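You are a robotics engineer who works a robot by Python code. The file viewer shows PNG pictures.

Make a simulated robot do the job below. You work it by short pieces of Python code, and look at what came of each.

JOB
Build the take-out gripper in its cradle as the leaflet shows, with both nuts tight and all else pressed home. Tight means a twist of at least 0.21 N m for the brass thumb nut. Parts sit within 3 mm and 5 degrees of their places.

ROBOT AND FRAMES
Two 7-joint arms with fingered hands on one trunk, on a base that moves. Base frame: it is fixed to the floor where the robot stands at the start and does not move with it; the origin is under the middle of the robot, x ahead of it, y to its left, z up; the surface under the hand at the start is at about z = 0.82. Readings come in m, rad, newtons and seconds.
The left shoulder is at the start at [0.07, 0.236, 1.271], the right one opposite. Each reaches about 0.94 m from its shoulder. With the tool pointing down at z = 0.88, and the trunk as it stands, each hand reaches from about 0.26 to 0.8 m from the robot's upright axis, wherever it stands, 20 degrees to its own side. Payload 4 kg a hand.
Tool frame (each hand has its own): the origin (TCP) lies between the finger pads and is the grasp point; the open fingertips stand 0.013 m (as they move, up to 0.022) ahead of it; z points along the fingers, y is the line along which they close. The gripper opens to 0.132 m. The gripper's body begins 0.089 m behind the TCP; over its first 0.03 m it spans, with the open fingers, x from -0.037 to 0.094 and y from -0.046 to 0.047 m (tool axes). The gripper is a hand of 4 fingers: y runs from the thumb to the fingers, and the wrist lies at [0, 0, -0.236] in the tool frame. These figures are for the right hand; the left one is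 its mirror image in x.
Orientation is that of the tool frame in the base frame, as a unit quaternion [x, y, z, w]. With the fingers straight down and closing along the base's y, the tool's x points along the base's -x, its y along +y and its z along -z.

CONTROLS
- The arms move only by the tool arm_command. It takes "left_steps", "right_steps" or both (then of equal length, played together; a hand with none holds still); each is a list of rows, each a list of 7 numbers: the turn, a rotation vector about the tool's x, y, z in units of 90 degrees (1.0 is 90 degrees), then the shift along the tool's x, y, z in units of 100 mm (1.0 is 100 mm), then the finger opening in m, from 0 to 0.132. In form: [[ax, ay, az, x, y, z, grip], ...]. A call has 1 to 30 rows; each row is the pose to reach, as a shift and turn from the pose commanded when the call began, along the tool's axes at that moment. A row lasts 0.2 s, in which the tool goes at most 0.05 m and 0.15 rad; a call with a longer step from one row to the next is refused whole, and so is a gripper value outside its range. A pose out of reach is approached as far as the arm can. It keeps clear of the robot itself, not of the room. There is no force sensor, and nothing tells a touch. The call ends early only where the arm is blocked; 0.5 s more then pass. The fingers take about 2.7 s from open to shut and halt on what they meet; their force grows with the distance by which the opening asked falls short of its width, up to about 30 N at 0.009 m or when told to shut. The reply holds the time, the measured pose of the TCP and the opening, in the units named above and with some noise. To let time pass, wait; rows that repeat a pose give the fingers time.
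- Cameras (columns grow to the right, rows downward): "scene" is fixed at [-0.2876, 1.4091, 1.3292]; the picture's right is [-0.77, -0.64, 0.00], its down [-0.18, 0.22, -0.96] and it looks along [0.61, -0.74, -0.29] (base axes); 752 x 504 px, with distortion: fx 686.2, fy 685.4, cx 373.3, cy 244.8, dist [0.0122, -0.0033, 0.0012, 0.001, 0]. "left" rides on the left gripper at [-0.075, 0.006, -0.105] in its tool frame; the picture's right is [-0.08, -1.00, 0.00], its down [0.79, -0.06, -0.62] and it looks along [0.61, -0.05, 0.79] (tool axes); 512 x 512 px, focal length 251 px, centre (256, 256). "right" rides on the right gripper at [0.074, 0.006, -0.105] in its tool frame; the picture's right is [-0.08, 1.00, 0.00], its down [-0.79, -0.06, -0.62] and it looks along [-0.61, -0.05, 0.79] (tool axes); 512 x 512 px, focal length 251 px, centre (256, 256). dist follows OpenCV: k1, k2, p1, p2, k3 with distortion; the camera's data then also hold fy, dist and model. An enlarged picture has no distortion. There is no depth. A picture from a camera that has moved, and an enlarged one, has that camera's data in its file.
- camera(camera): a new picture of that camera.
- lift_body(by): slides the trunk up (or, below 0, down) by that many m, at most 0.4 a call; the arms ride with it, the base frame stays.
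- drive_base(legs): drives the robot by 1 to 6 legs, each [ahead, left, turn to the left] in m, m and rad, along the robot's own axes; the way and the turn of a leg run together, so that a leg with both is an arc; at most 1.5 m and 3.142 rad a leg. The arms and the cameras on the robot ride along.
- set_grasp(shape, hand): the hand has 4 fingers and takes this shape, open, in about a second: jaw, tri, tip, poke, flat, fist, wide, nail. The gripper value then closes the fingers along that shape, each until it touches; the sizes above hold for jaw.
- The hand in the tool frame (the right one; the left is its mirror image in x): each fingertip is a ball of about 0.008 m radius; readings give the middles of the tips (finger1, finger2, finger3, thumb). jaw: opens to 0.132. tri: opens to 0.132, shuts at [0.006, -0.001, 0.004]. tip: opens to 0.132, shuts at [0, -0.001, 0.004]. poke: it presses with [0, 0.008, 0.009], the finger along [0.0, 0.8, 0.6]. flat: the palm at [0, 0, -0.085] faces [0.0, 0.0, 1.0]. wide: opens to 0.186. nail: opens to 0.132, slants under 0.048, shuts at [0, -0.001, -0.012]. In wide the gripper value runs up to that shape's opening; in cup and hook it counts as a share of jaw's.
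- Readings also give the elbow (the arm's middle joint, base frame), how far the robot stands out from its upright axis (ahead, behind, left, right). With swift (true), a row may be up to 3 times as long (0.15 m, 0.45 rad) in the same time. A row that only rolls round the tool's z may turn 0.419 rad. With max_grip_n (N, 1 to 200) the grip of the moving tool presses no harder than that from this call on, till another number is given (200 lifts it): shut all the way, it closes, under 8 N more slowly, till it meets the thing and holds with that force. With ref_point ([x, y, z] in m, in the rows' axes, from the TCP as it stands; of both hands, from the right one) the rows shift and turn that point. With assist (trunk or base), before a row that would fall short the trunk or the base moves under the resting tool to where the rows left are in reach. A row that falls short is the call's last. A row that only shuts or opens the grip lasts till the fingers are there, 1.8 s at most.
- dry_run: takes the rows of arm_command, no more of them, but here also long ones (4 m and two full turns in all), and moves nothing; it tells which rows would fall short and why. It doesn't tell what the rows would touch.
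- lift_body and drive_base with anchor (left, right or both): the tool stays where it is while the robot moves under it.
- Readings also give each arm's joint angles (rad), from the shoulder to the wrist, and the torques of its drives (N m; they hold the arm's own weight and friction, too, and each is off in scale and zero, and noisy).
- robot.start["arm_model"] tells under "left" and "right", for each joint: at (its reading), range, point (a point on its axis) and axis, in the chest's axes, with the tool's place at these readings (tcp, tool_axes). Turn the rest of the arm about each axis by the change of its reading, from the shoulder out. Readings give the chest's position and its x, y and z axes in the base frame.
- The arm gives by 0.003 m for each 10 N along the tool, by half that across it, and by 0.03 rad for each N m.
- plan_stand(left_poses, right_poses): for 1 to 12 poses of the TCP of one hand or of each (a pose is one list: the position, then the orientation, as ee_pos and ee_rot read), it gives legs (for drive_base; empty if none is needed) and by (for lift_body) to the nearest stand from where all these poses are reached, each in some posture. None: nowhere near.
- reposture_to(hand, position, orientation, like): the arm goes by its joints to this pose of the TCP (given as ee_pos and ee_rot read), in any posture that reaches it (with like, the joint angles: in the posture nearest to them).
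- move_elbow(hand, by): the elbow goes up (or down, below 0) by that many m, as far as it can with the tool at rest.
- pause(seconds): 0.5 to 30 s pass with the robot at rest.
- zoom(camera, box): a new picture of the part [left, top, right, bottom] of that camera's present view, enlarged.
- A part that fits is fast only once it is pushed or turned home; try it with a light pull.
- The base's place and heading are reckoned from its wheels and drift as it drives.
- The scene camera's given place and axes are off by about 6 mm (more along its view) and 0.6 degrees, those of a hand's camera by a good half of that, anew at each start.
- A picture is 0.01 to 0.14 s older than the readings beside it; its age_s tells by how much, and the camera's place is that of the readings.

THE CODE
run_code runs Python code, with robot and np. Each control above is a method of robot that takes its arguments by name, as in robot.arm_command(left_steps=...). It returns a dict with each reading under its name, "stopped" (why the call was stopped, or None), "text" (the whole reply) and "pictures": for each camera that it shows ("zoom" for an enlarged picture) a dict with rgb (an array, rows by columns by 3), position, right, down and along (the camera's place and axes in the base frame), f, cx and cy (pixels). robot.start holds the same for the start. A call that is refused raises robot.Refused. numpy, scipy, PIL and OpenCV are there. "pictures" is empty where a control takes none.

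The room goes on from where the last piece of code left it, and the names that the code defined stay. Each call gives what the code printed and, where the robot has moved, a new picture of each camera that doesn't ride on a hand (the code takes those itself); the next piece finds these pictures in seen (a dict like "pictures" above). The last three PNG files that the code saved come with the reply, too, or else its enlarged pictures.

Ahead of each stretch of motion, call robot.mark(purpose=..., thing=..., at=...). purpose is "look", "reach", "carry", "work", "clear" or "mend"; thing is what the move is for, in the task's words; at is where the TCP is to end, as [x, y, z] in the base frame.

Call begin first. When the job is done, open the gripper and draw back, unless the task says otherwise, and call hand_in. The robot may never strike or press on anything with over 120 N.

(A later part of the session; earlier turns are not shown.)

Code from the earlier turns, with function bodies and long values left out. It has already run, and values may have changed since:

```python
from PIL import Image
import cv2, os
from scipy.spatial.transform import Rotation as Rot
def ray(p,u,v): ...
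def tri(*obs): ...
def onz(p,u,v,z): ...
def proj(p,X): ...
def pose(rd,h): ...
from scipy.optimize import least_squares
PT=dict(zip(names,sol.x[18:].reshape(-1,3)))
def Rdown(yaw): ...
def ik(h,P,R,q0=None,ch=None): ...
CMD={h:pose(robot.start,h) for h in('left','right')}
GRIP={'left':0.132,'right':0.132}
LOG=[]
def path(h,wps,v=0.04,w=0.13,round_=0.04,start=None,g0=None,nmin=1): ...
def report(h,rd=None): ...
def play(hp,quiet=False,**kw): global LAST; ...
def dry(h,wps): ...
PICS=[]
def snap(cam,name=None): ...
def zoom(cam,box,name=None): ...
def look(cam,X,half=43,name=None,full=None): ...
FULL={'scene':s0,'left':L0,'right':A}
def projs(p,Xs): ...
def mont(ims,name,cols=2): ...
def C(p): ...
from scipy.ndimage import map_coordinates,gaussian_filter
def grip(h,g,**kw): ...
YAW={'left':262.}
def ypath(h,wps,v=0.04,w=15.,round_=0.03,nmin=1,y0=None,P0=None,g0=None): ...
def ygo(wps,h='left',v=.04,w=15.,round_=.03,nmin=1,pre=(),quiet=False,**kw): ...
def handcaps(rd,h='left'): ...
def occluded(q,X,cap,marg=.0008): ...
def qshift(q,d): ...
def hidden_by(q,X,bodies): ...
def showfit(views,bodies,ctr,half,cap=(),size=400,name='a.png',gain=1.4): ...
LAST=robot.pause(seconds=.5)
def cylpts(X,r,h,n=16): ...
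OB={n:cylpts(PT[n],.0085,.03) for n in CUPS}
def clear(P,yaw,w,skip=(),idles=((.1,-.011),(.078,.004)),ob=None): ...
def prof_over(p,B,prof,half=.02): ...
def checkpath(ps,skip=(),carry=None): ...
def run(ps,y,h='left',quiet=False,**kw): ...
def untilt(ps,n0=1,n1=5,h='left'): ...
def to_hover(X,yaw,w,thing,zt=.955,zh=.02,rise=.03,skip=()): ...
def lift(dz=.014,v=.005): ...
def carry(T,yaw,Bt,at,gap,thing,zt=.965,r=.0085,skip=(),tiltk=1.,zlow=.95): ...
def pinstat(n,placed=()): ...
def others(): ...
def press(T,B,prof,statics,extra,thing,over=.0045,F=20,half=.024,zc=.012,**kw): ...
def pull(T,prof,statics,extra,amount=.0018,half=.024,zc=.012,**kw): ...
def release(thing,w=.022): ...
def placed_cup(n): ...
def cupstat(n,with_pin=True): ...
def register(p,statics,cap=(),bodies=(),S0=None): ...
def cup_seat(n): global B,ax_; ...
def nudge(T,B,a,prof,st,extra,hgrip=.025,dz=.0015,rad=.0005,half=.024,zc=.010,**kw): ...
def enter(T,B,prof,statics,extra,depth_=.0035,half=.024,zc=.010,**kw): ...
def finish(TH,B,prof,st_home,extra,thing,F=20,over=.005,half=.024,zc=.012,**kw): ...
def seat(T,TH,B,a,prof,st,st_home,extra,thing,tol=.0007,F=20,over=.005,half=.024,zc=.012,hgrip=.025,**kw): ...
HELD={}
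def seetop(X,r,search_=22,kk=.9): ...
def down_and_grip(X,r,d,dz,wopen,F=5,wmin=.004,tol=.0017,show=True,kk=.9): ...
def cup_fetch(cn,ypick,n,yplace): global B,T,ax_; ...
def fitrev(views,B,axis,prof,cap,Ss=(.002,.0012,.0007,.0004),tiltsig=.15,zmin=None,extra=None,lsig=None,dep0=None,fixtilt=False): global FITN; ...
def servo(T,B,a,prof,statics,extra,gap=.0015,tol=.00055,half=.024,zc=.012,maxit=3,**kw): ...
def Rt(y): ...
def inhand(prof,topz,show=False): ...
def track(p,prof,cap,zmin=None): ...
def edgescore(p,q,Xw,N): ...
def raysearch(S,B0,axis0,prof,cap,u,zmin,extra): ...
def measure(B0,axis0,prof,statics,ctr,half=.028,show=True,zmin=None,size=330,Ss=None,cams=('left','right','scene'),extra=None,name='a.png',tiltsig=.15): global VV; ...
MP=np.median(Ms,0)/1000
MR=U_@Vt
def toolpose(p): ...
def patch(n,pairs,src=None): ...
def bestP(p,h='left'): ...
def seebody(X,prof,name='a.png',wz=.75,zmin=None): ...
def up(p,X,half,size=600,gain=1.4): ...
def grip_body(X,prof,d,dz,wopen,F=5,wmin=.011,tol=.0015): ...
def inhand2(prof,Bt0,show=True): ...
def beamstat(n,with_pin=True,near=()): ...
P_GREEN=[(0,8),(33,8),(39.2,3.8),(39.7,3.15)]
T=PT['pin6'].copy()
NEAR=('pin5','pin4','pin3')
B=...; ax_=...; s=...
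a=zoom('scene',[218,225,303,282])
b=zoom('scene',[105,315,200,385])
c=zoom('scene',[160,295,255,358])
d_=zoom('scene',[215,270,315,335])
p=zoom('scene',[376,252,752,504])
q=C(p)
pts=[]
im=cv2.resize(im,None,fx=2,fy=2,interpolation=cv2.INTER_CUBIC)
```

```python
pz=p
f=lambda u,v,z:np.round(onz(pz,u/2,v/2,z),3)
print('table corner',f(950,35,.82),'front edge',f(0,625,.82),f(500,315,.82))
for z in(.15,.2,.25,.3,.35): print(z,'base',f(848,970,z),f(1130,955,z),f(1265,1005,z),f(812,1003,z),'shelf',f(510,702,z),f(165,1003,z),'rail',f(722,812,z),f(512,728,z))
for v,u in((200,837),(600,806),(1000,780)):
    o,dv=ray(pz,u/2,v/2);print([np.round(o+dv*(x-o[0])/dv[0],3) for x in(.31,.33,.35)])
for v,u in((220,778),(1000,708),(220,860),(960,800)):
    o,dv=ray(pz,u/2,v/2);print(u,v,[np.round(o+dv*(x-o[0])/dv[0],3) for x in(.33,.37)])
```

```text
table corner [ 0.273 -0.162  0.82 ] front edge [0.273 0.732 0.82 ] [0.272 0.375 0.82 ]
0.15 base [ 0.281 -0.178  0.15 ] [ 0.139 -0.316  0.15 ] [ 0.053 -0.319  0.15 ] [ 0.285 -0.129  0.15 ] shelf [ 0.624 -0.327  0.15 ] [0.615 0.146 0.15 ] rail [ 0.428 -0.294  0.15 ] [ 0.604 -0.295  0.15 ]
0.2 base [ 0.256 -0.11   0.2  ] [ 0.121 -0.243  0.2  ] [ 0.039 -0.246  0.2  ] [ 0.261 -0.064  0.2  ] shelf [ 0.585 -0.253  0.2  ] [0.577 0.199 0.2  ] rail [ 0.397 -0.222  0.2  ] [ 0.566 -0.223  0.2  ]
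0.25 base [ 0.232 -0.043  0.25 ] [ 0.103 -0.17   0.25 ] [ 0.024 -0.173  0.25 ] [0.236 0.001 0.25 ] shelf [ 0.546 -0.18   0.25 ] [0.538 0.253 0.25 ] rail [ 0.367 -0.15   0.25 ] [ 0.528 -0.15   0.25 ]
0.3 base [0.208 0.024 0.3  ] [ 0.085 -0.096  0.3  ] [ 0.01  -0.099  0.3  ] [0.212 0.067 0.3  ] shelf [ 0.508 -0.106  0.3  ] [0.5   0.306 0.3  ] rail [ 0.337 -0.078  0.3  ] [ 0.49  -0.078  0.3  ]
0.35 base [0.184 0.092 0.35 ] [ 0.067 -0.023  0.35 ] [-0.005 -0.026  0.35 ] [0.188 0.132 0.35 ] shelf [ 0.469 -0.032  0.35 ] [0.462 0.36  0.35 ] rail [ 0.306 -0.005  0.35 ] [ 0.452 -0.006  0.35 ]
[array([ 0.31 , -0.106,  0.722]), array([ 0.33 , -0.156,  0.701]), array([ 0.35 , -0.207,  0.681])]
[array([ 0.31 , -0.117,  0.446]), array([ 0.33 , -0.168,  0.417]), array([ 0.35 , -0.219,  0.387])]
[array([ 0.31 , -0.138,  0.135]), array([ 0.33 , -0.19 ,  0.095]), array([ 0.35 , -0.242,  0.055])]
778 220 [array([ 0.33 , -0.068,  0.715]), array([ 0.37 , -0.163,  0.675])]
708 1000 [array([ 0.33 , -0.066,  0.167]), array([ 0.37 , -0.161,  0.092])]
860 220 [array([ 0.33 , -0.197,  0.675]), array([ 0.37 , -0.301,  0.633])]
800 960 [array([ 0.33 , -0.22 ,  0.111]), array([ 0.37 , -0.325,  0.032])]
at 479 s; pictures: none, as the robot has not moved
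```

```python
def chs(dx,dy,dz,th=0): return (np.array([dx+.0048,dy,1.2632+dz]),Rot.from_euler('z',th,degrees=True).as_matrix())
tests=[('right','blockpick',[.838,-.021,.85],119),('right','blockpick',[.838,-.021,.85],-61),('right','blockhover',[.838,-.021,.93],119),('right','blockplace',[.425,.3565,.90],90),('right','blockplace',[.425,.3565,.90],-90),
('right','white',[.61,.037,.87],90),('right','white',[.61,.037,.87],-90),('right','wplace',[.425,.375,.935],90),('right','wplace',[.425,.375,.935],-90),
('left','yellow',[.61,-.013,.86],250),('left','wplace',[.425,.375,.935],255),('left','wplace',[.425,.375,.935],90),('left','clip3',[.79,.385,.838],0),('left','clip3',[.79,.385,.838],180),('left','clip1',[.38,.775,.838],0),('left','pin5',[.425,.2765,.886],90),('left','pin2',[.425,.4415,.886],90),('left','pin2hi',[.425,.4415,.94],90),('left','pin1',[.425,.5415,.886],90)]
for dx,dy,dz in((.11,.21,-.03),(.11,.21,.1),(.02,.15,0)):
    print('stand',dx,dy,dz)
    for h,n,P,y in tests:
        q0=np.array(LAST[h+'_joint angles']);q0[6]=np.clip((q0[6]+np.radians(y-(255 if h=='left' else 76))),-2.9,2.9)
        q,ep,er=ik(h,np.array(P),Rdown(y),q0,chs(dx,dy,dz));print('  ',h,n,y,np.round(q,2),ep,er)
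```

```text
stand 0.11 0.21 -0.03
   right blockpick 119 [ 1.56  0.01 -2.55  0.39 -1.04  0.86 -1.44] 1.1 0.5
   right blockpick -61 [ 1.94  0.08 -2.55  1.59 -0.86 -0.13 -2.98] 93.8 53.2
   right blockhover 119 [ 1.7   0.02 -2.55  0.45 -1.17  0.92 -1.51] 0.4 0.2
   right blockplace 90 [ 1.92 -0.31 -1.9   1.81 -1.07  0.23  0.55] 0.0 0.0
   right blockplace -90 [ 1.92 -0.31 -1.9   1.81 -1.07  0.23 -2.59] 0.0 0.0
   right white 90 [ 1.95  0.49 -2.28  1.88 -0.98  0.17 -0.25] 0.0 0.0
   right white -90 [ 2.14  0.21 -2.55  1.99 -0.72  0.15 -2.98] 20.1 11.0
   right wplace 90 [ 2.   -0.33 -1.84  1.77 -1.09  0.32  0.55] 0.0 0.0
   right wplace -90 [ 2.   -0.33 -1.84  1.77 -1.09  0.32 -2.59] 0.0 0.0
   left yellow 250 [ 1.46 -0.38 -1.63  0.89 -1.4  -0.07  2.49] 12.1 5.4
   left wplace 255 [ 1.72  0.79 -1.69  2.49 -1.45  0.11  2.98] 9.2 3.8
   left wplace 90 [ 1.75  0.72 -1.72  2.49 -1.45  0.11  0.19] 7.7 2.6
   left clip3 0 [ 1.7   0.15 -2.37  0.92 -0.98  0.55 -2.25] 0.0 0.0
   left clip3 180 [ 1.7   0.15 -2.37  0.92 -0.98  0.55  0.89] 0.0 0.0
   left clip1 0 [ 0.85  1.86 -1.34  2.   -1.08 -0.01 -2.98] 0.0 0.0
   left pin5 90 [ 1.79  0.32 -1.93  2.37 -1.22 -0.05  0.43] 0.0 0.0
   left pin2 90 [ 1.61  0.99 -1.78  2.49 -1.45 -0.1  -0.08] 5.0 1.6
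   left pin2hi 90 [ 1.84  0.98 -1.81  2.49 -1.45  0.15 -0.07] 12.1 4.0
   left pin1 90 [ 1.95  1.35 -2.15  2.47 -1.38 -0.1  -0.48] 0.0 0.0
stand 0.11 0.21 0.1
   right blockpick 119 [ 1.32  0.01 -2.55  0.28 -0.78  0.74 -1.31] 10.6 4.2
   right blockpick -61 [ 1.66  0.06 -2.55  1.38 -0.84 -0.24 -2.98] 100.3 56.2
   right blockhover 119 [ 1.46  0.01 -2.55  0.35 -0.95  0.82 -1.39] 3.3 1.5
   right blockplace 90 [ 1.62 -0.38 -2.11  1.63 -1.01  0.01  0.44] 0.0 0.0
   right blockplace -90 [ 1.62 -0.38 -2.11  1.63 -1.01  0.01 -2.71] 0.0 0.0
   right white 90 [ 1.7   0.38 -2.41  1.69 -0.78  0.04 -0.31] 0.0 0.0
   right white -90 [ 1.79  0.16 -2.55  1.79 -0.74 -0.06 -2.98] 24.3 14.3
   right wplace 90 [ 1.63 -0.38 -1.99  1.61 -1.12  0.04  0.42] 0.0 0.0
   right wplace -90 [ 1.63 -0.38 -1.99  1.61 -1.12  0.04 -2.72] 0.0 0.0
   left yellow 250 [ 0.94 -0.38 -1.09  0.66 -1.24 -0.87  1.9 ] 15.3 7.2
   left wplace 255 [ 1.63  0.63 -2.14  2.36 -1.14 -0.33  2.96] 0.0 0.0
   left wplace 90 [ 1.63  0.63 -2.14  2.36 -1.14 -0.33  0.08] 0.0 0.0
   left clip3 0 [ 1.4  -0.   -2.55  0.56 -0.76  0.65 -2.21] 0.0 0.0
   left clip3 180 [ 1.4  -0.   -2.55  0.56 -0.76  0.64  0.94] 0.0 0.0
   left clip1 0 [-0.25  1.68 -0.67  1.79 -0.66 -0.07 -2.98] 0.0 0.0
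   left pin5 90 [ 1.47  0.29 -2.09  2.13 -1.14 -0.36  0.22] 0.0 0.0
   left pin2 90 [ 1.56  0.85 -2.26  2.28 -1.01 -0.44 -0.26] 0.0 0.0
   left pin2hi 90 [ 1.69  0.89 -2.21  2.4  -1.12 -0.34 -0.16] 0.0 0.0
   left pin1 90 [ 1.65  1.2  -2.35  2.24 -0.97 -0.38 -0.67] 0.0 0.0
stand 0.02 0.15 0
   right blockpick 119 [ 1.47 -0.06 -2.55  0.29 -0.76  0.75 -1.22] 33.2 12.9
   right blockpick -61 [ 1.8   0.04 -2.55  1.18 -0.63  0.11 -2.98] 95.8 59.1
   right blockhover 119 [ 1.61 -0.06 -2.55  0.34 -0.87  0.83 -1.27] 28.1 11.9
   right blockplace 90 [ 1.52 -0.38 -1.69  1.21 -1.45 -0.    0.03] 1.8 0.8
   right blockplace -90 [ 1.69 -0.38 -1.87  1.32 -1.23  0.18 -2.98] 4.0 1.9
   right white 90 [ 1.85  0.18 -2.37  1.43 -0.86  0.37 -0.3 ] 0.0 0.0
   right white -90 [ 1.99  0.05 -2.55  1.61 -0.66  0.28 -2.98] 23.9 13.4
   right wplace 90 [ 1.59 -0.38 -1.65  1.24 -1.45  0.04  0.05] 6.6 3.0
   right wplace -90 [ 1.72 -0.38 -1.79  1.32 -1.28  0.19 -2.98] 7.8 3.5
   left yellow 250 [ 1.52 -0.38 -1.95  0.67 -1.21  0.24  2.34] 11.7 5.1
   left wplace 255 [ 1.92  0.85 -2.07  2.26 -1.25  0.04  2.66] 0.0 0.0
   left wplace 90 [ 1.92  0.85 -2.07  2.26 -1.25  0.04 -0.22] 0.0 0.0
   left clip3 0 [ 1.46  0.02 -2.55  0.31 -0.85  0.8  -2.42] 15.9 6.6
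   left clip3 180 [ 1.46  0.02 -2.55  0.31 -0.85  0.8   0.72] 15.9 6.6
   left clip1 0 [ 2.11  1.49 -2.55  1.57 -1.19 -0.02 -2.98] 11.8 6.7
   left pin5 90 [ 1.75  0.53 -2.03  2.14 -1.18 -0.05 -0.01] 0.0 0.0
   left pin2 90 [ 1.86  1.02 -2.18  2.18 -1.19 -0.07 -0.47] 0.0 0.0
   left pin2hi 90 [ 1.98  1.05 -2.12  2.24 -1.3   0.05 -0.43] 0.0 0.0
   left pin1 90 [ 1.91  1.27 -2.21  2.07 -1.25 -0.05 -0.81] 0.0 0.0
at 479 s; pictures: none, as the robot has not moved
```

```python
ps=FULL['scene']
bl=onz(ps,118,392,.82);br=onz(ps,312,315,.82);print(bl,br,np.linalg.norm(br-bl))
u=(br-bl)/np.linalg.norm(br-bl)
def onplane(p,uv,P0,n):
    o,dv=ray(p,*uv);return o+dv*((P0-o)@n)/(dv@n)
tl=onplane(ps,(50,210),bl,u);tr=onplane(ps,(257,176),br,u);print(tl,tr,onz(ps,53,359,.82))
OB['leaflet']=np.array([bl+(br-bl)*a+(tr-br)*b for a in np.linspace(0,1,50) for b in np.linspace(0,1,40)])
OB['g6']=cylpts(PT['pin6']+[0,0,.031],.008,.04)
DX,DY=.125,.225
print(dry('right',[([.45,-.16,.98],85),([.838-DX,-.021-DY,.935],119)]))
print(dry('left',[([.425,.236,.96],255),([.495,.215,1.02],180)])['stopped'])
print(LAST['robot x, y, heading'],YAW,CMD['right'])
```

```text
[0.6   0.943 0.82 ] [0.5876 0.5414 0.82  ] 0.4017694317273214
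[0.7502 0.9384 1.0773] [0.7335 0.5369 1.0725] [0.7846 0.9519 0.82  ]
every row is in reach
right fingertips at the last pose, as now bent (base frame): [[0.659, -0.302, 0.929], [0.648, -0.282, 0.93], [0.637, -0.261, 0.93], [0.779, -0.209, 0.931]]
{'stopped': None, 'text': 'every row is in reach\nright fingertips at the last pose, as now bent (base frame): [[0.659, -0.302, 0.929], [0.648, -0.282, 0.93], [0.637, -0.261, 0.93], [0.779, -0.209, 0.931]]', 'every row is in reach': '', 'right fingertips at the last pose, as now bent (base frame)': [[0.659, -0.302, 0.929], [0.648, -0.282, 0.93], [0.637, -0.261, 0.93], [0.779, -0.209, 0.931]], 'pictures': {}}
every row is in reach
left fingertips at the last pose, as now bent (base frame): [[0.472, 0.131, 1.019], [0.495, 0.202, 1.015], [0.518, 0.136, 1.017], [0.495, 0.229, 1.017]]
None
[-0.0025, -0.0048, 0.001] {'left': 255} (array([ 0.36 , -0.125,  0.955]), array([[-0.2401, -0.9703,  0.0295],
       [-0.9631,  0.2419,  0.1182],
       [-0.1219, -0.    , -0.9925]]))
at 479 s; pictures: scene
```

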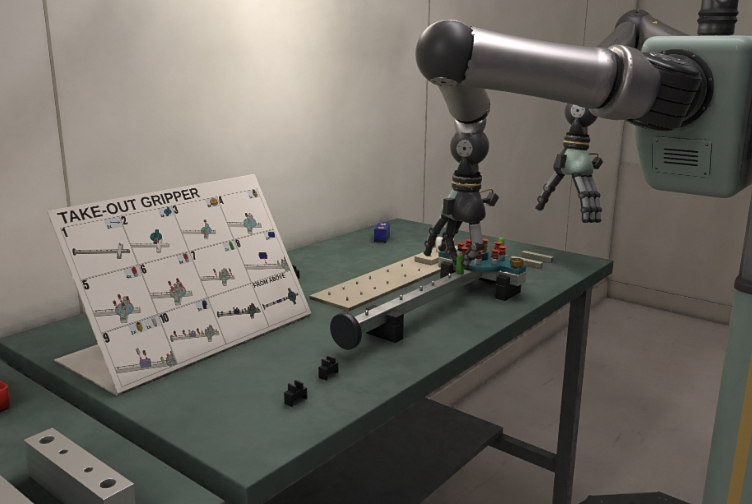

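```python
release('green pin',.025);HELD.clear()
P0=CMD['left'][0].copy()
pl_,yl=ypath('left',[(P0+[0,0,.02],255,None),([P0[0],P0[1],.965],253,None),([.68-DX,.42-DY,1.0],180,.05)],v=[.012,.025,.03],w=8,round_=.025);pl_=untilt(pl_,1,6)
pr_=path('right',[([.838-DX,-.021-DY,.935],119,.09)],v=.036,w=.13)
pr_=[(CMD['right'][0],CMD['right'][1],GRIP['right'])]*max(0,len(pl_)-len(pr_))+pr_
print(checkpath(pl_[2:],skip=['g6']),len(pl_),len(pr_))
robot.mark(purpose='reach',thing='blue block',at=[.838,-.021,.845])
play({'left':pl_,'right':pr_});YAW['left']=yl;YAW['right']=119
b0=np.array(LAST['robot x, y, heading']);pre={h:pose(LAST,h) for h in('left','right')}
if not LAST['stopped']:
    rd=robot.drive_base(legs=[[0,.11,0],[DX,DY-.11,0]]);LAST=rd;LOG.append(rd);print(rd['text'])
```

```text
open 0.0248
(np.float64(29.2), 'cq1:F', 0) 14 14
Traceback (most recent call last):
  File "code156", line 8, in <module>
    play({'left':pl_,'right':pr_});YAW['left']=yl;YAW['right']=119
    ~~~~^^^^^^^^^^^^^^^^^^^^^^^^^^
  File "code14", line 45, in play
    rd=robot.arm_command(**args,**kw);LAST=rd;LOG.append(rd)
Refused: row 6 steps farther than a row can; nothing moved
at 481 s; pictures: scene
```

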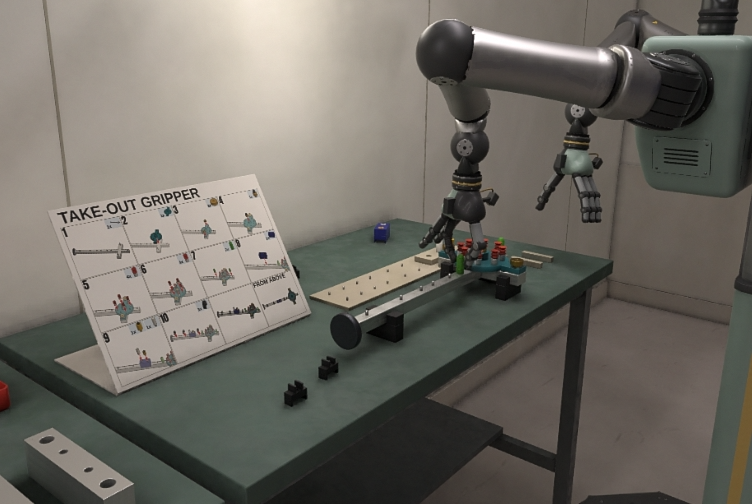

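```python
P0=CMD['left'][0].copy()
pl_,yl=ypath('left',[(P0+[0,0,.02],255,None),([P0[0],P0[1],.965],253,None),([.68-DX,.42-DY,1.0],180,.05)],v=[.012,.025,.03],w=7.3,round_=.025);pl_=untilt(pl_,1,4)
pr_=path('right',[([.838-DX,-.021-DY,.935],119,.09)],v=.033,w=.12)
pr_=[(CMD['right'][0],CMD['right'][1],GRIP['right'])]*max(0,len(pl_)-len(pr_))+pr_
def steps(h,ps):
    a=[CMD[h]]+[p[:2] for p in ps];return round(max(np.linalg.norm(x[0]-y[0]) for x,y in zip(a,a[1:])),4),round(max(Rot.from_matrix(x[1].T@y[1]).magnitude() for x,y in zip(a,a[1:])),4)
print(steps('left',pl_),steps('right',pr_),len(pl_),len(pr_))
robot.mark(purpose='reach',thing='blue block',at=[.838,-.021,.845])
play({'left':pl_,'right':pr_});YAW['left']=yl;YAW['right']=119
b0=np.array(LAST['robot x, y, heading']);pre={h:pose(LAST,h) for h in('left','right')}
if not LAST['stopped']:
    rd=robot.drive_base(legs=[[0,.11,0],[DX,DY-.11,0]]);LAST=rd;LOG.append(rd);print(rd['text'])
```

```text
(np.float64(0.0197), 0.1429) (np.float64(0.0325), 0.0661) 15 15
t=484.6 left P=[0.5554 0.1941 0.9994] yaw=-179.9 dP=[ 0.4 -0.9 -0.6] dR=[0.11 0.23 0.11] w=0.0491 stop=None
t=484.6 right P=[ 0.7125 -0.2457  0.9354] yaw=119.0 dP=[-0.5  0.3  0.4] dR=[-0.31 -0.08 -0.02] w=0.0885 stop=None
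t: 487.5
left_ee_pos: [0.6807, 0.4189, 0.9992]
left_ee_rot: [1.0, 0.0, -0.002, -0.001]
left_gripper_width: 0.049
left_shape: tip
left_fingertips: [[-0.0233, 0.1022, -0.0125], [0.0001, 0.0331, 0.0046], [0.0237, 0.1017, -0.0121], [0.0002, -0.0344, 0.0038]]
left_joint angles: [2.046, 0.545, -2.122, 1.714, -1.223, 0.353, 1.122]
left_joint torques: [22.7, -1.22, 7.76, -2.97, 0.02, -0.1, 0.19]
left_elbow: [0.4787, 0.6155, 1.3907]
right_ee_pos: [0.8377, -0.0223, 0.9361]
right_ee_rot: [0.861, -0.508, 0.0, 0.0]
right_gripper_width: 0.0886
right_shape: jaw
right_fingertips: [[0.0225, 0.0517, 0.0053], [-0.0003, 0.0519, 0.0062], [-0.022, 0.0527, 0.0052], [0.0002, -0.0554, 0.004]]
right_joint angles: [1.752, 0.176, -2.365, 0.712, -1.155, 0.679, -1.464]
right_joint torques: [25.6, -2.28, 3.82, -3.74, 0.07, -0.13, 0.14]
right_elbow: [0.5406, -0.0487, 1.3029]
trunk travel left (down, up): [-0.743, 0.197]
robot x, y, heading: [0.1202, 0.2221, -0.003]
stands out: [0.787, 0.288, 0.475, 0.355]
chest position: [0.1303, 0.2235, 1.2634]
chest axes: [[1.0, -0.0004, -0.0049], [0.0004, 1.0, -0.0005], [0.0049, 0.0005, 1.0]]
at 487 s; pictures: scene
```

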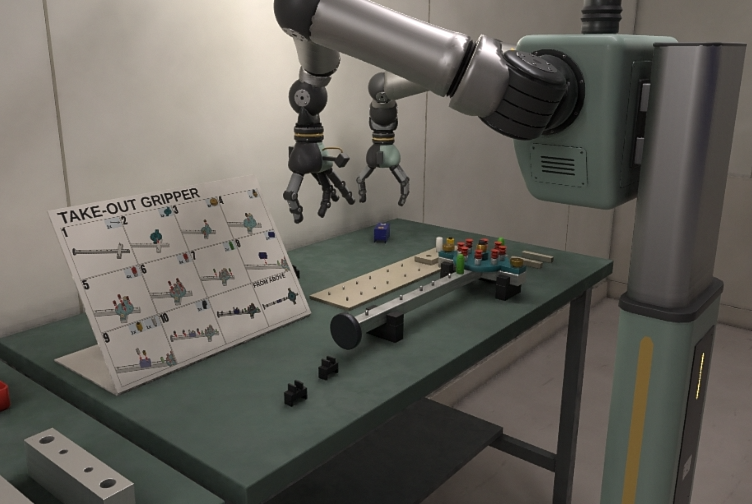

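```python
for h in('left','right'): CMD[h]=(CMD[h][0]+[.125,.2245,0],CMD[h][1]);report(h)
FULL['right']=snap('right');FULL['left']=snap('left');FULL['scene']=snap('scene')
BC=np.array([.838,-.0215,.845])
pbr=look('right',BC,60);pbs=look('scene',BC,42);pcl=look('left',np.array([.79,.385,.835]),43)
mont([FULL['right'],FULL['left'],pbr,pcl],'a.png',2)
```

```text
t=487.5 left P=[0.6807 0.4189 0.9992] yaw=180.0 dP=[ 0.7 -0.6 -0.8] dR=[0.11 0.23 0.  ] w=0.0490 stop=None
t=487.5 right P=[ 0.8377 -0.0223  0.9361] yaw=118.9 dP=[-0.3 -0.8  1.1] dR=[-0.   -0.   -0.08] w=0.0886 stop=None
at 487 s; pictures: a.png
```

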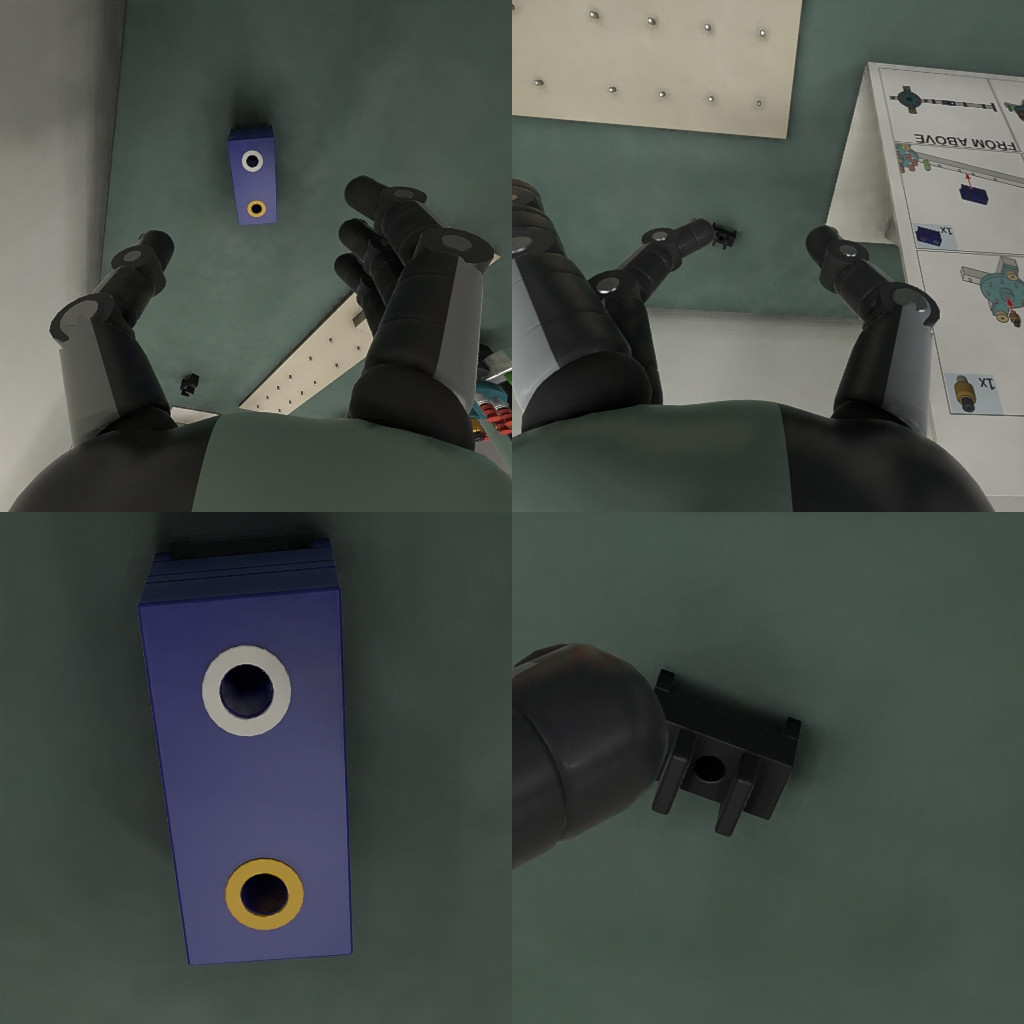

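```python
pegs={k:v for k,v in PT.items() if (k.startswith('c') and len(k)<=5) or k.startswith('green')};print({k:np.round(v,4) for k,v in pegs.items()})
P_PEG=[(0,2.),(5,2.),(6,1.3)]
pL=zoom('left',[10,0,280,270]);pR=zoom('right',[235,290,385,440]);pS=look('scene',np.array([.61,.34,.83]),45)
ims=[]
for p in(pL,pR,pS):
    q=C(p);k=1000/p['rgb'].shape[1];im=cv2.resize(p['rgb'],None,fx=k,fy=k,interpolation=cv2.INTER_CUBIC)
    for n,X in pegs.items():
        for z,c in((.828,(255,0,255)),(.834,(0,255,255))):
            u=proj(q,np.r_[X[:2],z])*k
            cv2.circle(im,(int(u[0]),int(u[1])),2,c,-1)
    ims.append(im[:670] if p is not pR else im[150:820])
mont(ims,'a.png',2)
```

```text
{'green1': array([0.6356, 0.1567, 0.8675]), 'green2': array([0.6357, 0.2116, 0.8674]), 'cupa': array([0.5858, 0.2764, 0.8577]), 'cupb': array([0.6358, 0.2764, 0.8577]), 'cupb2': array([0.6359, 0.3213, 0.8577]), 'cupa2': array([0.5859, 0.3215, 0.8577]), 'cupb3': array([0.636 , 0.3664, 0.8577]), 'cupa3': array([0.586 , 0.366 , 0.8577]), 'cupb4': array([0.6361, 0.4112, 0.8578]), 'cupa4': array([0.5862, 0.4112, 0.8578])}
at 487 s; pictures: a.png
```

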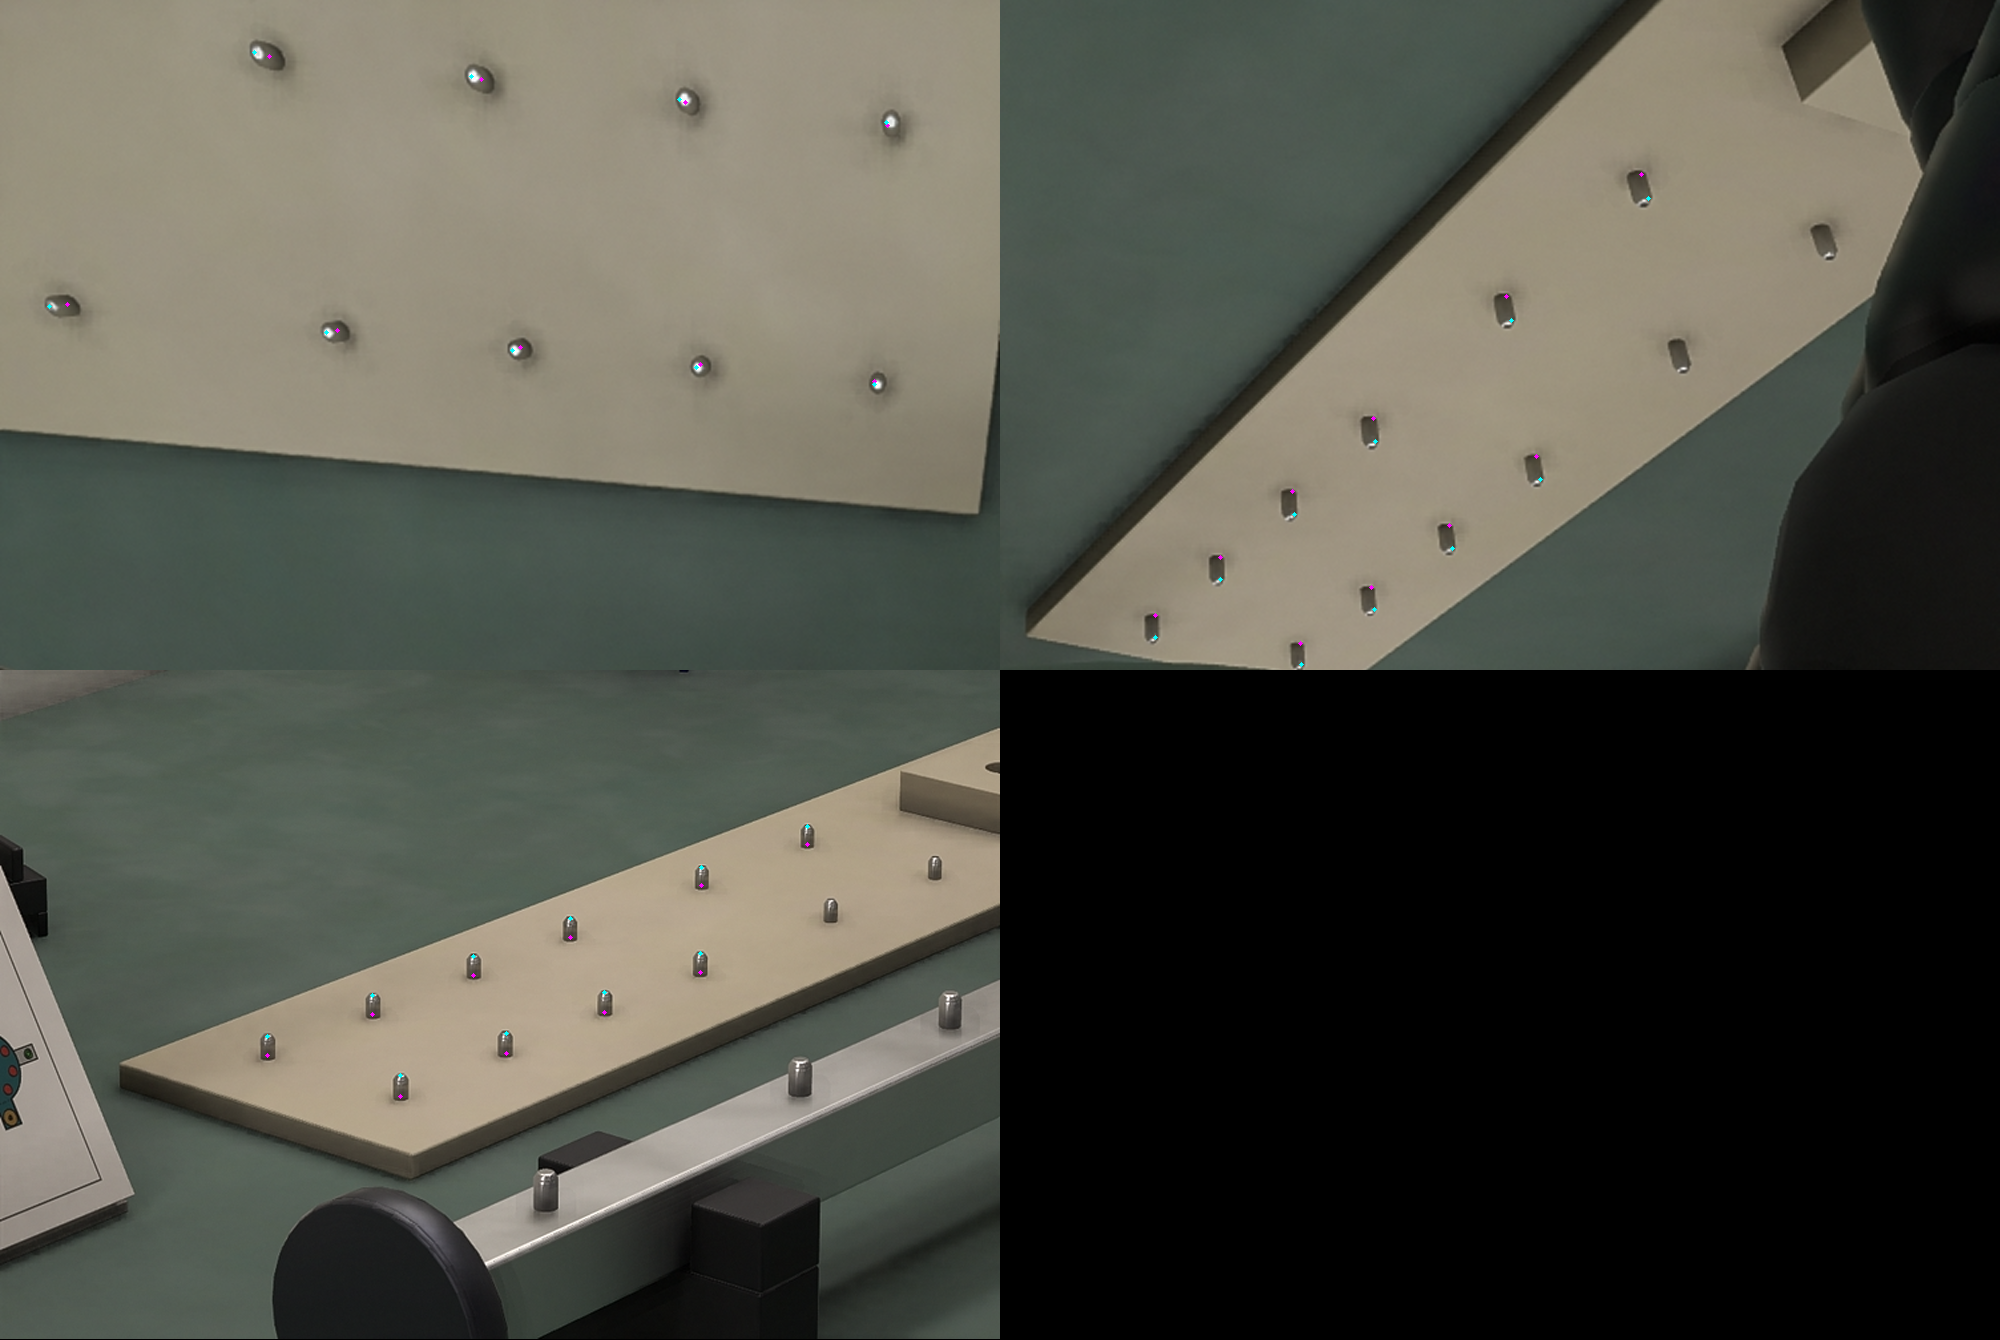

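```python
def poly_edges(q,B,Rb,M,step=5.):
    """visible edge points of a union of boxes (lo,hi in mm) and top circles: body coords, image normals"""
    o=Rb.T@(q['position']-B);pxm=q['f']/np.linalg.norm(o);Xs=[];Ts=[]
    for lo,hi in M['boxes']:
        lo=np.array(lo)/1000;hi=np.array(hi)/1000
        for k in range(3):
            i,j=[a for a in range(3) if a!=k];L=hi[k]-lo[k];n=max(1,int((L-.0016)*pxm/step))
            for a in(lo[i],hi[i]):
                for b in(lo[j],hi[j]):
                    X=np.zeros((n,3));X[:,k]=lo[k]+.0008+(np.arange(n)+.5)/n*(L-.0016);X[:,i]=a;X[:,j]=b;Xs.append(X);Ts.append(np.tile(np.eye(3)[k],(n,1)))
    for c,r in M.get('circles',[]):
        n=max(8,int(2*np.pi*r/1000*pxm/step));a=np.arange(n)*2*np.pi/n
        Xs.append(np.c_[c[0]+r*np.cos(a),c[1]+r*np.sin(a),np.full(n,c[2])]/1000);Ts.append(np.c_[-np.sin(a),np.cos(a),0*a])
    X=np.concatenate(Xs);Tn=np.concatenate(Ts);ok=~inboxes(X,o,M)
    for f in M.get('skip',[]): ok&=~f(X*1000)
    X,Tn=X[ok],Tn[ok];uv=projs(q,X@Rb.T+B);t=projs(q,(X+Tn*1e-4)@Rb.T+B)-uv;L=np.linalg.norm(t,axis=1);m=L>.25*1e-4*pxm
    return X[m],(np.c_[t[:,1],-t[:,0]]/np.maximum(L,1e-9)[:,None])[m]
def inboxes(X,o,M,sh=.00008):
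    D=o-X;D[np.abs(D)<1e-9]=1e-9;bad=np.zeros(len(X),bool)
    for lo,hi in M['boxes']:
        t0=(np.array(lo)/1000+sh-X)/D;t1=(np.array(hi)/1000-sh-X)/D;a=np.minimum(t0,t1).max(1);b=np.maximum(t0,t1).min(1);bad|=(b>np.maximum(a,0))
    return bad
def hid_poly(q,Xw,bodies,sh=-.0004):
    bad=np.zeros(len(Xw),bool)
    for B,Rb,M in bodies:
        if isinstance(M,dict): bad|=inboxes((Xw-B)@Rb,Rb.T@(q['position']-B),M,sh)
        else: bad|=hidden_by(q,Xw,[(B,Rb,M)])
    return bad
def poly_data(p,q,B,Rb,M,S,cap=(),extra=(),step=5.):
    X,N=poly_edges(q,B,Rb,M,step);Xw=X@Rb.T+B;ok=~occluded(q,Xw,cap,.0006)&~hid_poly(q,Xw,extra);X,N,Xw=X[ok],N[ok],Xw[ok]
    if len(X)<3: return None
    pxm=q['f']/np.linalg.norm(B-q['position']);uv=projs(q,Xw);o,w=search2(p,uv,N,max(2,S*pxm),M.get('g',(.015,.06)));return X,N,uv+o[:,None]*N,w,pxm
def search2(p,uv,n,S,gg):
    if 'sm' not in p: p['sm']=gaussian_filter(np.sqrt(p['rgb'].astype(np.float32)/255),(.8,.8,0))
    s=np.arange(-S-1,S+1.01,.25);pts=uv[:,None]+s[None,:,None]*n[:,None];t=np.c_[-n[:,1],n[:,0]];I=0
    for a in(-1.5,0,1.5):
        pp=pts+a*t[:,None];I=I+np.stack([map_coordinates(p['sm'][...,k],[pp[...,1]-.5,pp[...,0]-.5],order=1,mode='nearest') for k in range(3)],-1)/3
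    g=np.linalg.norm(I[:,8:]-I[:,:-8],axis=-1);g=gaussian_filter(g,(0,1.5));sc=s[4:-4];gw=g*np.exp(-.5*(sc/(1.1*S))**2)
    k=gw.argmax(1);gm=g[np.arange(len(k)),k];H,W=p['rgb'].shape[:2]
    return sc[k],np.clip((gm-gg[0])/gg[1],0,1)*(k>0)*(k<len(sc)-1)*(uv[:,0]>3)*(uv[:,0]<W-3)*(uv[:,1]>3)*(uv[:,1]<H-3)
def fitpoly(views,B,Rb,M,cap=(),extra=(),Ss=(.002,.0012,.0007,.0004),psig=(.004,.004,.004),rsig=(.1,.1,.1),vsig=None):
    """vsig: per view, how far its camera may shift (m, 3 numbers) """
    B0=np.array(B,float);R0=Rb.copy();x=np.zeros(6+3*len(views));global FITN
    sg=np.r_[psig,np.array(rsig)*.02,np.concatenate([(vsig[i] if vsig else [1e-6]*3) for i in range(len(views))])]
    def mv(q,d): q=dict(q);q['position']=q['position']+q['right']*d[0]+q['down']*d[1]+q['along']*d[2];return q
    un=lambda x:(B0+x[:3],Rot.from_rotvec(x[3:6]*50).as_matrix()@R0)
    for S in Ss:
        B,Rb=un(x);D=[(i,poly_data(p,mv(q,x[6+3*i:9+3*i]),B,Rb,M,S,cap,extra)) for i,(p,q) in enumerate(views)];D=[d for d in D if d[1] is not None];fs=max(1,S*1500)
        def f(x):
            B,Rb=un(x);r=np.concatenate([((projs(mv(views[i][1],x[6+3*i:9+3*i]),X@Rb.T+B)-tg)*N).sum(1)*w/max(1,pxm*.00015) for i,(X,N,tg,w,pxm) in D])
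            return np.r_[np.sign(r)*fs*np.sqrt(np.log1p((r/fs)**2)),x/sg]
        s=least_squares(f,x,x_scale=np.minimum(sg,1e-3));x=s.x
    B,Rb=un(x);FITN={views[i][0]['cam']:int((d[3]>.3).sum()) for i,d in D};sc=[]
    for i,(X,N,tg,w,pxm) in D:
        r=((projs(mv(views[i][1],x[6+3*i:9+3*i]),X@Rb.T+B)-tg)*N).sum(1);sc.append(round(float(np.mean(w*(np.abs(r)<max(1,pxm*.0002)))),2))
    for i,(p,q) in enumerate(views): views[i]=(p,mv(q,x[6+3*i:9+3*i]))
    return B,Rb,sc
def showpoly(views,bodies,ctr,half,cap=(),size=500,name='a.png',gain=1.6,extra=()):
    ims=showfit(views,[b for b in [None]+list(bodies) if b is not None and not isinstance(b[2],dict)],ctr,half,cap,size,None,gain)
    for im,(p,q) in zip(ims,views):
        pxm=q['f']/np.linalg.norm(ctr-q['position']);k=size/(2*half*pxm);u=proj(q,ctr)
        for i,(B,Rb,M) in enumerate(b for b in bodies if isinstance(b[2],dict)):
            X,N=poly_edges(q,B,Rb,M,step=max(1.5,8/k));Xw=X@Rb.T+B;Xw=Xw[~occluded(q,Xw,cap,-.001)&~hid_poly(q,Xw,[b for b in extra if b[2] is not M])]
            for a in (projs(q,Xw)-u)*k+size/2: cv2.circle(im,(int(a[0]*16-8),int(a[1]*16-8)),13,(255,255,0) if i==0 else (0,255,255),-1,cv2.LINE_AA,4)
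    if name: mont(ims,name,len(ims))
    return ims
Rz=lambda a:Rot.from_euler('z',a,degrees=True).as_matrix()
pbs=zoom('scene',[352,212,412,252])
cs=[tri((pbr,*a),(pbs,*b)) for a,b in(((139,92),(329,136)),((339,75),(474,144)),((352,441),(427,220)),((189,452),(276,211)),((246,179),(390,153)),((264,382),(362,196)))]
for c in cs: print(np.round(c[0],4),c[1])
cs=np.array([c[0] for c in cs]);print([round(np.linalg.norm(cs[i]-cs[j])*1000,1) for i,j in((0,1),(1,2),(2,3),(3,0),(4,5))],cs[:4].mean(0),cs[4:].mean(0))
```

```text
[ 0.8763 -0.0289  0.8365] [11.0, 11.0]
[ 0.8466 -0.0457  0.8382] [12.3, 12.3]
[0.8105 0.0173 0.8398] [11.5, 11.5]
[0.8398 0.0348 0.8387] [10.3, 10.3]
[ 0.8534 -0.0232  0.8384] [11.5, 11.5]
[0.8329 0.0125 0.8394] [11.1, 11.1]
[np.float64(34.2), np.float64(72.6), np.float64(34.2), np.float64(73.4), np.float64(41.2)] [ 0.8433 -0.0056  0.8383] [ 0.8432 -0.0053  0.8389]
at 487 s; pictures: 1239_zoom.png
```

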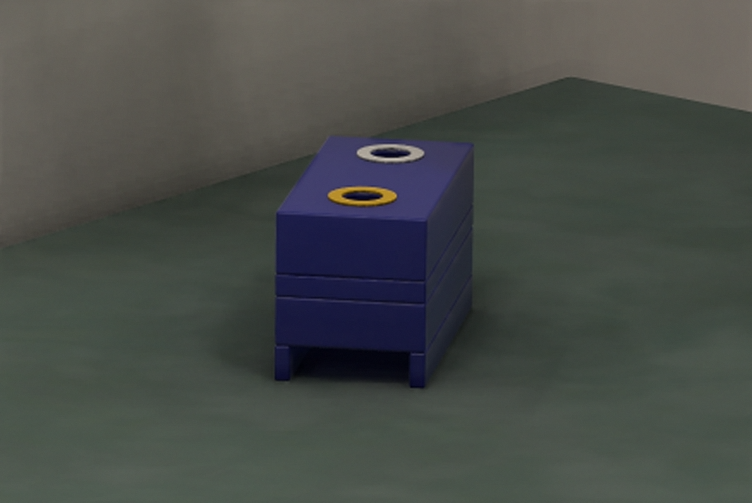

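```python
cs=[tri((C(pbr),*a),(C(pbs),*b)) for a,b in(((139,92),(329,136)),((339,75),(474,144)),((352,441),(427,220)),((189,452),(276,211)),((246,179),(390,153)),((264,382),(362,196)))]
for c in cs: print(np.round(c[0],4),c[1])
cs=np.array([c[0] for c in cs]);print([round(np.linalg.norm(cs[i]-cs[j])*1000,1) for i,j in((0,1),(1,2),(2,3),(3,0),(4,5))],cs[:4].mean(0),cs[4:].mean(0))
ps=C(FULL['scene']);bl=onz(ps,118,392,.82);br=onz(ps,312,315,.82);u=(br-bl)/np.linalg.norm(br-bl);tl=onplane(ps,(50,210),bl,u);tr=onplane(ps,(257,176),br,u);print(bl,br,tl,tr)
OB['leaflet']=np.array([bl+(br-bl)*a+(tr-br)*b for a in np.linspace(0,1,50) for b in np.linspace(0,1,40)])
```

```text
[ 0.8678 -0.043   0.8571] [0.4, 0.4]
[ 0.8394 -0.0587  0.8569] [0.6, 0.6]
[0.8066 0.0003 0.857 ] [0.6, 0.6]
[0.8353 0.016  0.8573] [0.4, 0.4]
[ 0.8465 -0.0378  0.8577] [0.5, 0.5]
[ 0.8281 -0.0046  0.8577] [0.5, 0.5]
[np.float64(32.4), np.float64(67.5), np.float64(32.7), np.float64(67.3), np.float64(38.0)] [ 0.8373 -0.0214  0.8571] [ 0.8373 -0.0212  0.8577]
[0.6083 0.9187 0.82  ] [0.5984 0.5028 0.82  ] [0.7604 0.9151 1.0816] [0.7477 0.4993 1.079 ]
at 487 s; pictures: none, as the robot has not moved
```

```python
def mkblock(L=68,W=33,H=30,hs=7,t=3.3,ro=7.3,ri=4.3):
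    return dict(boxes=[((-L/2,-W/2,0),(L/2,W/2,H)),((-L/2,-W/2,-hs),(L/2,-W/2+t,.2)),((-L/2,W/2-t,-hs),(L/2,W/2,.2))],circles=[((s*19,0,H+.6),r) for s in(1,-1) for r in(ro,ri)],g=(.01,.04))
def fitdims(mk,x0,views,B,Rb,cap=(),its=3,vsig=None,extra=()):
    x=np.array(x0,float)
    for it in range(its):
        V=list(views);B,Rb,sc=fitpoly(V,B,Rb,mk(*x),cap,extra,Ss=(.0012,.0007,.0004) if it==0 else(.0005,.0004),rsig=(.001,.001,.1),vsig=vsig)
        for k in range(len(x)):
            c=[]
            for dlt in(-.6,-.3,0,.3,.6):
                y=x.copy();y[k]+=dlt;s=0
                for p,q in V:
                    D=poly_data(p,q,B,Rb,mk(*y),.0005,cap,extra)
                    if D is None: continue
                    X,N,tg,w,pxm=D;r=((projs(q,X@Rb.T+B)-tg)*N).sum(1)/pxm*1000;s+=np.mean(w*np.exp(-.5*(r/.18)**2))
                c.append(s)
            x[k]+=(-.6,-.3,0,.3,.6)[int(np.argmax(c))]*(1 if it<its-1 else .5)
        print(np.round(x,2),np.round(B,4),round(np.degrees(np.arctan2(Rb[1,0],Rb[0,0])),2),sc)
    return x,B,Rb,V
V=[(pbr,C(pbr)),(pbs,C(pbs))]
x,Bk,Rk,V=fitdims(mkblock,[67.6,32.6,30,7,3.3,7.3,4.3],V,np.array([.8373,-.0213,.827]),Rz(-61),vsig=[[1e-6]*3,[.001,.001,1e-6]],its=4)
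M_BLK=mkblock(*x);showpoly(V,[(Bk,Rk,M_BLK)],Bk+[0,0,.015],.045,size=750);None
```

```text
[67.6 32.6 30.   7.3  3.   7.6  4.6] [ 0.8375 -0.0206  0.8265] -61.07 [0.71, 0.76]
[67.9 32.3 30.   7.9  2.7  7.6  4.6] [ 0.8375 -0.0206  0.8263] -61.08 [0.8, 0.67]
[67.9 32.3 30.   8.2  2.7  7.6  4.6] [ 0.8374 -0.0206  0.8263] -61.09 [0.92, 0.63]
[67.9  32.3  30.15  8.2   2.7   7.6   4.6 ] [ 0.8375 -0.0206  0.8263] -61.09 [0.92, 0.6]
at 487 s; pictures: a.png
```

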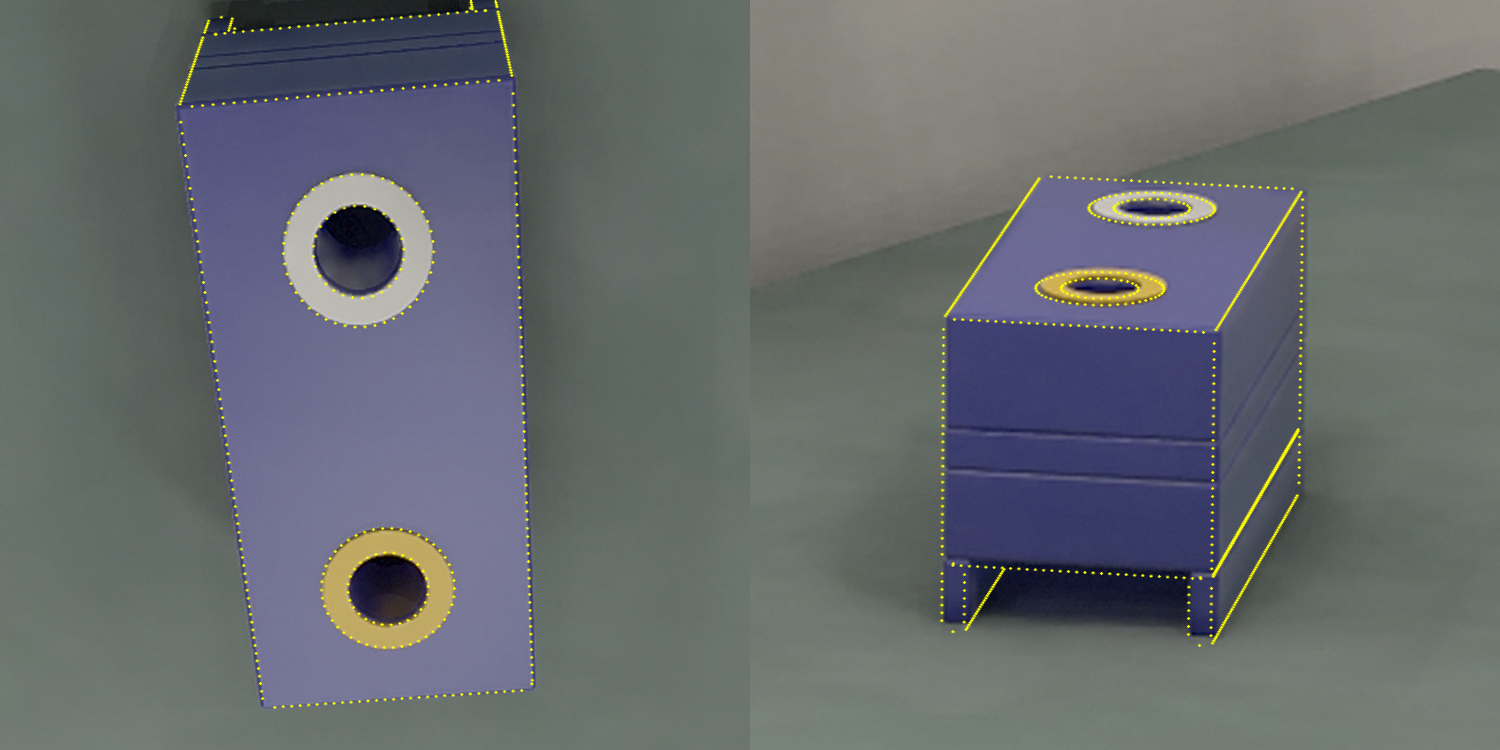

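```python
M_BLK=mkblock(68,32.6,29.8,7.3,3.1,7.55,4.55)
def camR(p):
    U_,_,Vt=np.linalg.svd(np.array([p['right'],p['down'],p['along']]).T);return U_@Vt
ms=[];rs=[];seen_t=set()
for p in PICS:
    if p['cam']=='right' and 'rd' in p and p['t'] not in seen_t and 'right_ee_pos' in p['rd']:
        seen_t.add(p['t']);P,Rm=pose(p['rd'],'right');ms.append(Rm.T@(p['position']-P));rs.append(Rm.T@camR(p))
ms=np.array(ms);print(len(ms),np.round(np.median(ms,0)*1000,2),np.round(ms.std(0)*1000,2));MRr=Rot.from_matrix(np.array(rs)).mean().as_matrix();print(np.round(MRr,4))
MNT={'left':(MP,MR),'right':(np.array([.0743,.0058,-.1044]),MRr)}
def toolpose(p):
    mp,mr=MNT[p['cam']];Rm=camR(p)@mr.T;return p['position']-Rm@mp,Rm
p=zoom('right',[110,150,430,470]);P,Rm=toolpose(p);q=C(p);im=cv2.resize(np.clip(255*(p['rgb']/255.)**(1/1.8),0,255).astype(np.uint8),None,fx=2,fy=2,interpolation=cv2.INTER_CUBIC)
for t,r in zip(LAST['right_fingertips'],(8,8,8,10)):
    X=P+Rm@np.array(t);u=proj(q,X)*2;cv2.circle(im,(int(u[0]),int(u[1])),int(2*q['f']*r/1000/((X-q['position'])@q['along'])),(255,255,0),1)
Image.fromarray(im[:600]).save('a.png');print(P,pose(LAST,'right')[0],CMD['right'][0])
```

```text
108 [  74.31    6.53 -104.32] [0.77 0.93 0.77]
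[[-0.0786 -0.7857 -0.6136]
 [ 0.9969 -0.0612 -0.0494]
 [ 0.0012 -0.6156  0.7881]]
[ 0.8368 -0.0211  0.9352] [ 0.8377 -0.0223  0.9361] [ 0.838  -0.0215  0.935 ]
at 487 s; pictures: a.png
```

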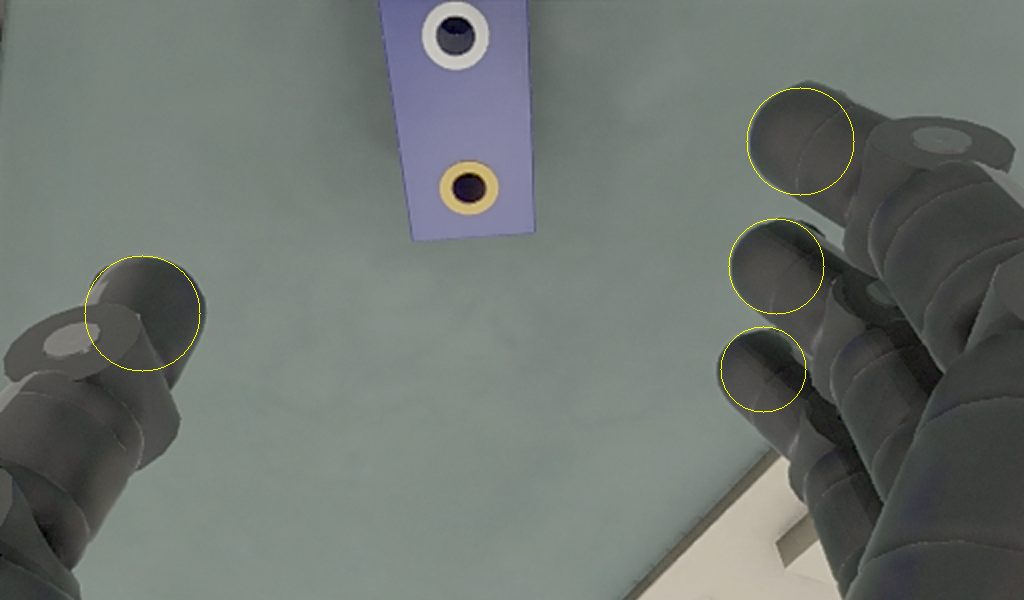

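```python
MNT['right']=(np.array([.0743,.0062,-.1044]),MRr)
def caps(h):
    return handcaps(LAST,h)
patch('handcaps',[("toolpose(FULL['left']) if h=='left' and FULL['left']['t']==rd.get('t')","toolpose(FULL[h]) if FULL[h]['t']==rd.get('t')")])
robot.mark(purpose='reach',thing='blue block',at=[.8385,-.021,.8465])
Pg=np.array([.8385,-.021,.8465])
ygo([(Pg+[0,0,.03],118.9,.056),(Pg,118.9,.052)],h='right',v=[.022,.012])
FULL['right']=snap('right');p=look('right',Bk+[0,0,.02],115);P,Rm=toolpose(p);V=[(p,C(p))]
B1,R1,sc=fitpoly(V,Bk,Rk,M_BLK,caps('right'),rsig=(.003,.003,.05));print(sc,'in tool',np.round(Rm.T@(B1-P)*1000,1),np.round(np.degrees(Rot.from_matrix(R1@Rk.T).as_rotvec()),2))
showpoly(V,[(B1,R1,M_BLK)],B1+[0,0,.02],.05,caps('right'),600)
dt=Rm.T@(B1-P)
if sc[0]>.5 and abs(dt[0])<.004 and abs(dt[1])<.004:
    grip('right',0.0,max_grip_n=12);print(LAST['right_fingertips'])
```

```text
t=489.5 right P=[ 0.8385 -0.023   0.8468] yaw=118.9 dP=[ 0.  -2.   0.3] dR=[0.16 0.04 0.02] w=0.0520 stop=None
[0.89] in tool [-0.8  0.3 19.8] [0.05 0.07 0.21]
t=491.0 right P=[ 0.8386 -0.0233  0.8472] yaw=118.9 dP=[ 0.1 -2.3  0.7] dR=[0.   0.   0.02] w=0.0281 stop=None
[[0.0229, 0.0212, 0.0053], [0.0003, 0.0215, 0.0062], [-0.023, 0.0216, 0.0046], [0.0, -0.0248, 0.0037]]
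at 491 s; pictures: scene, a.png
```

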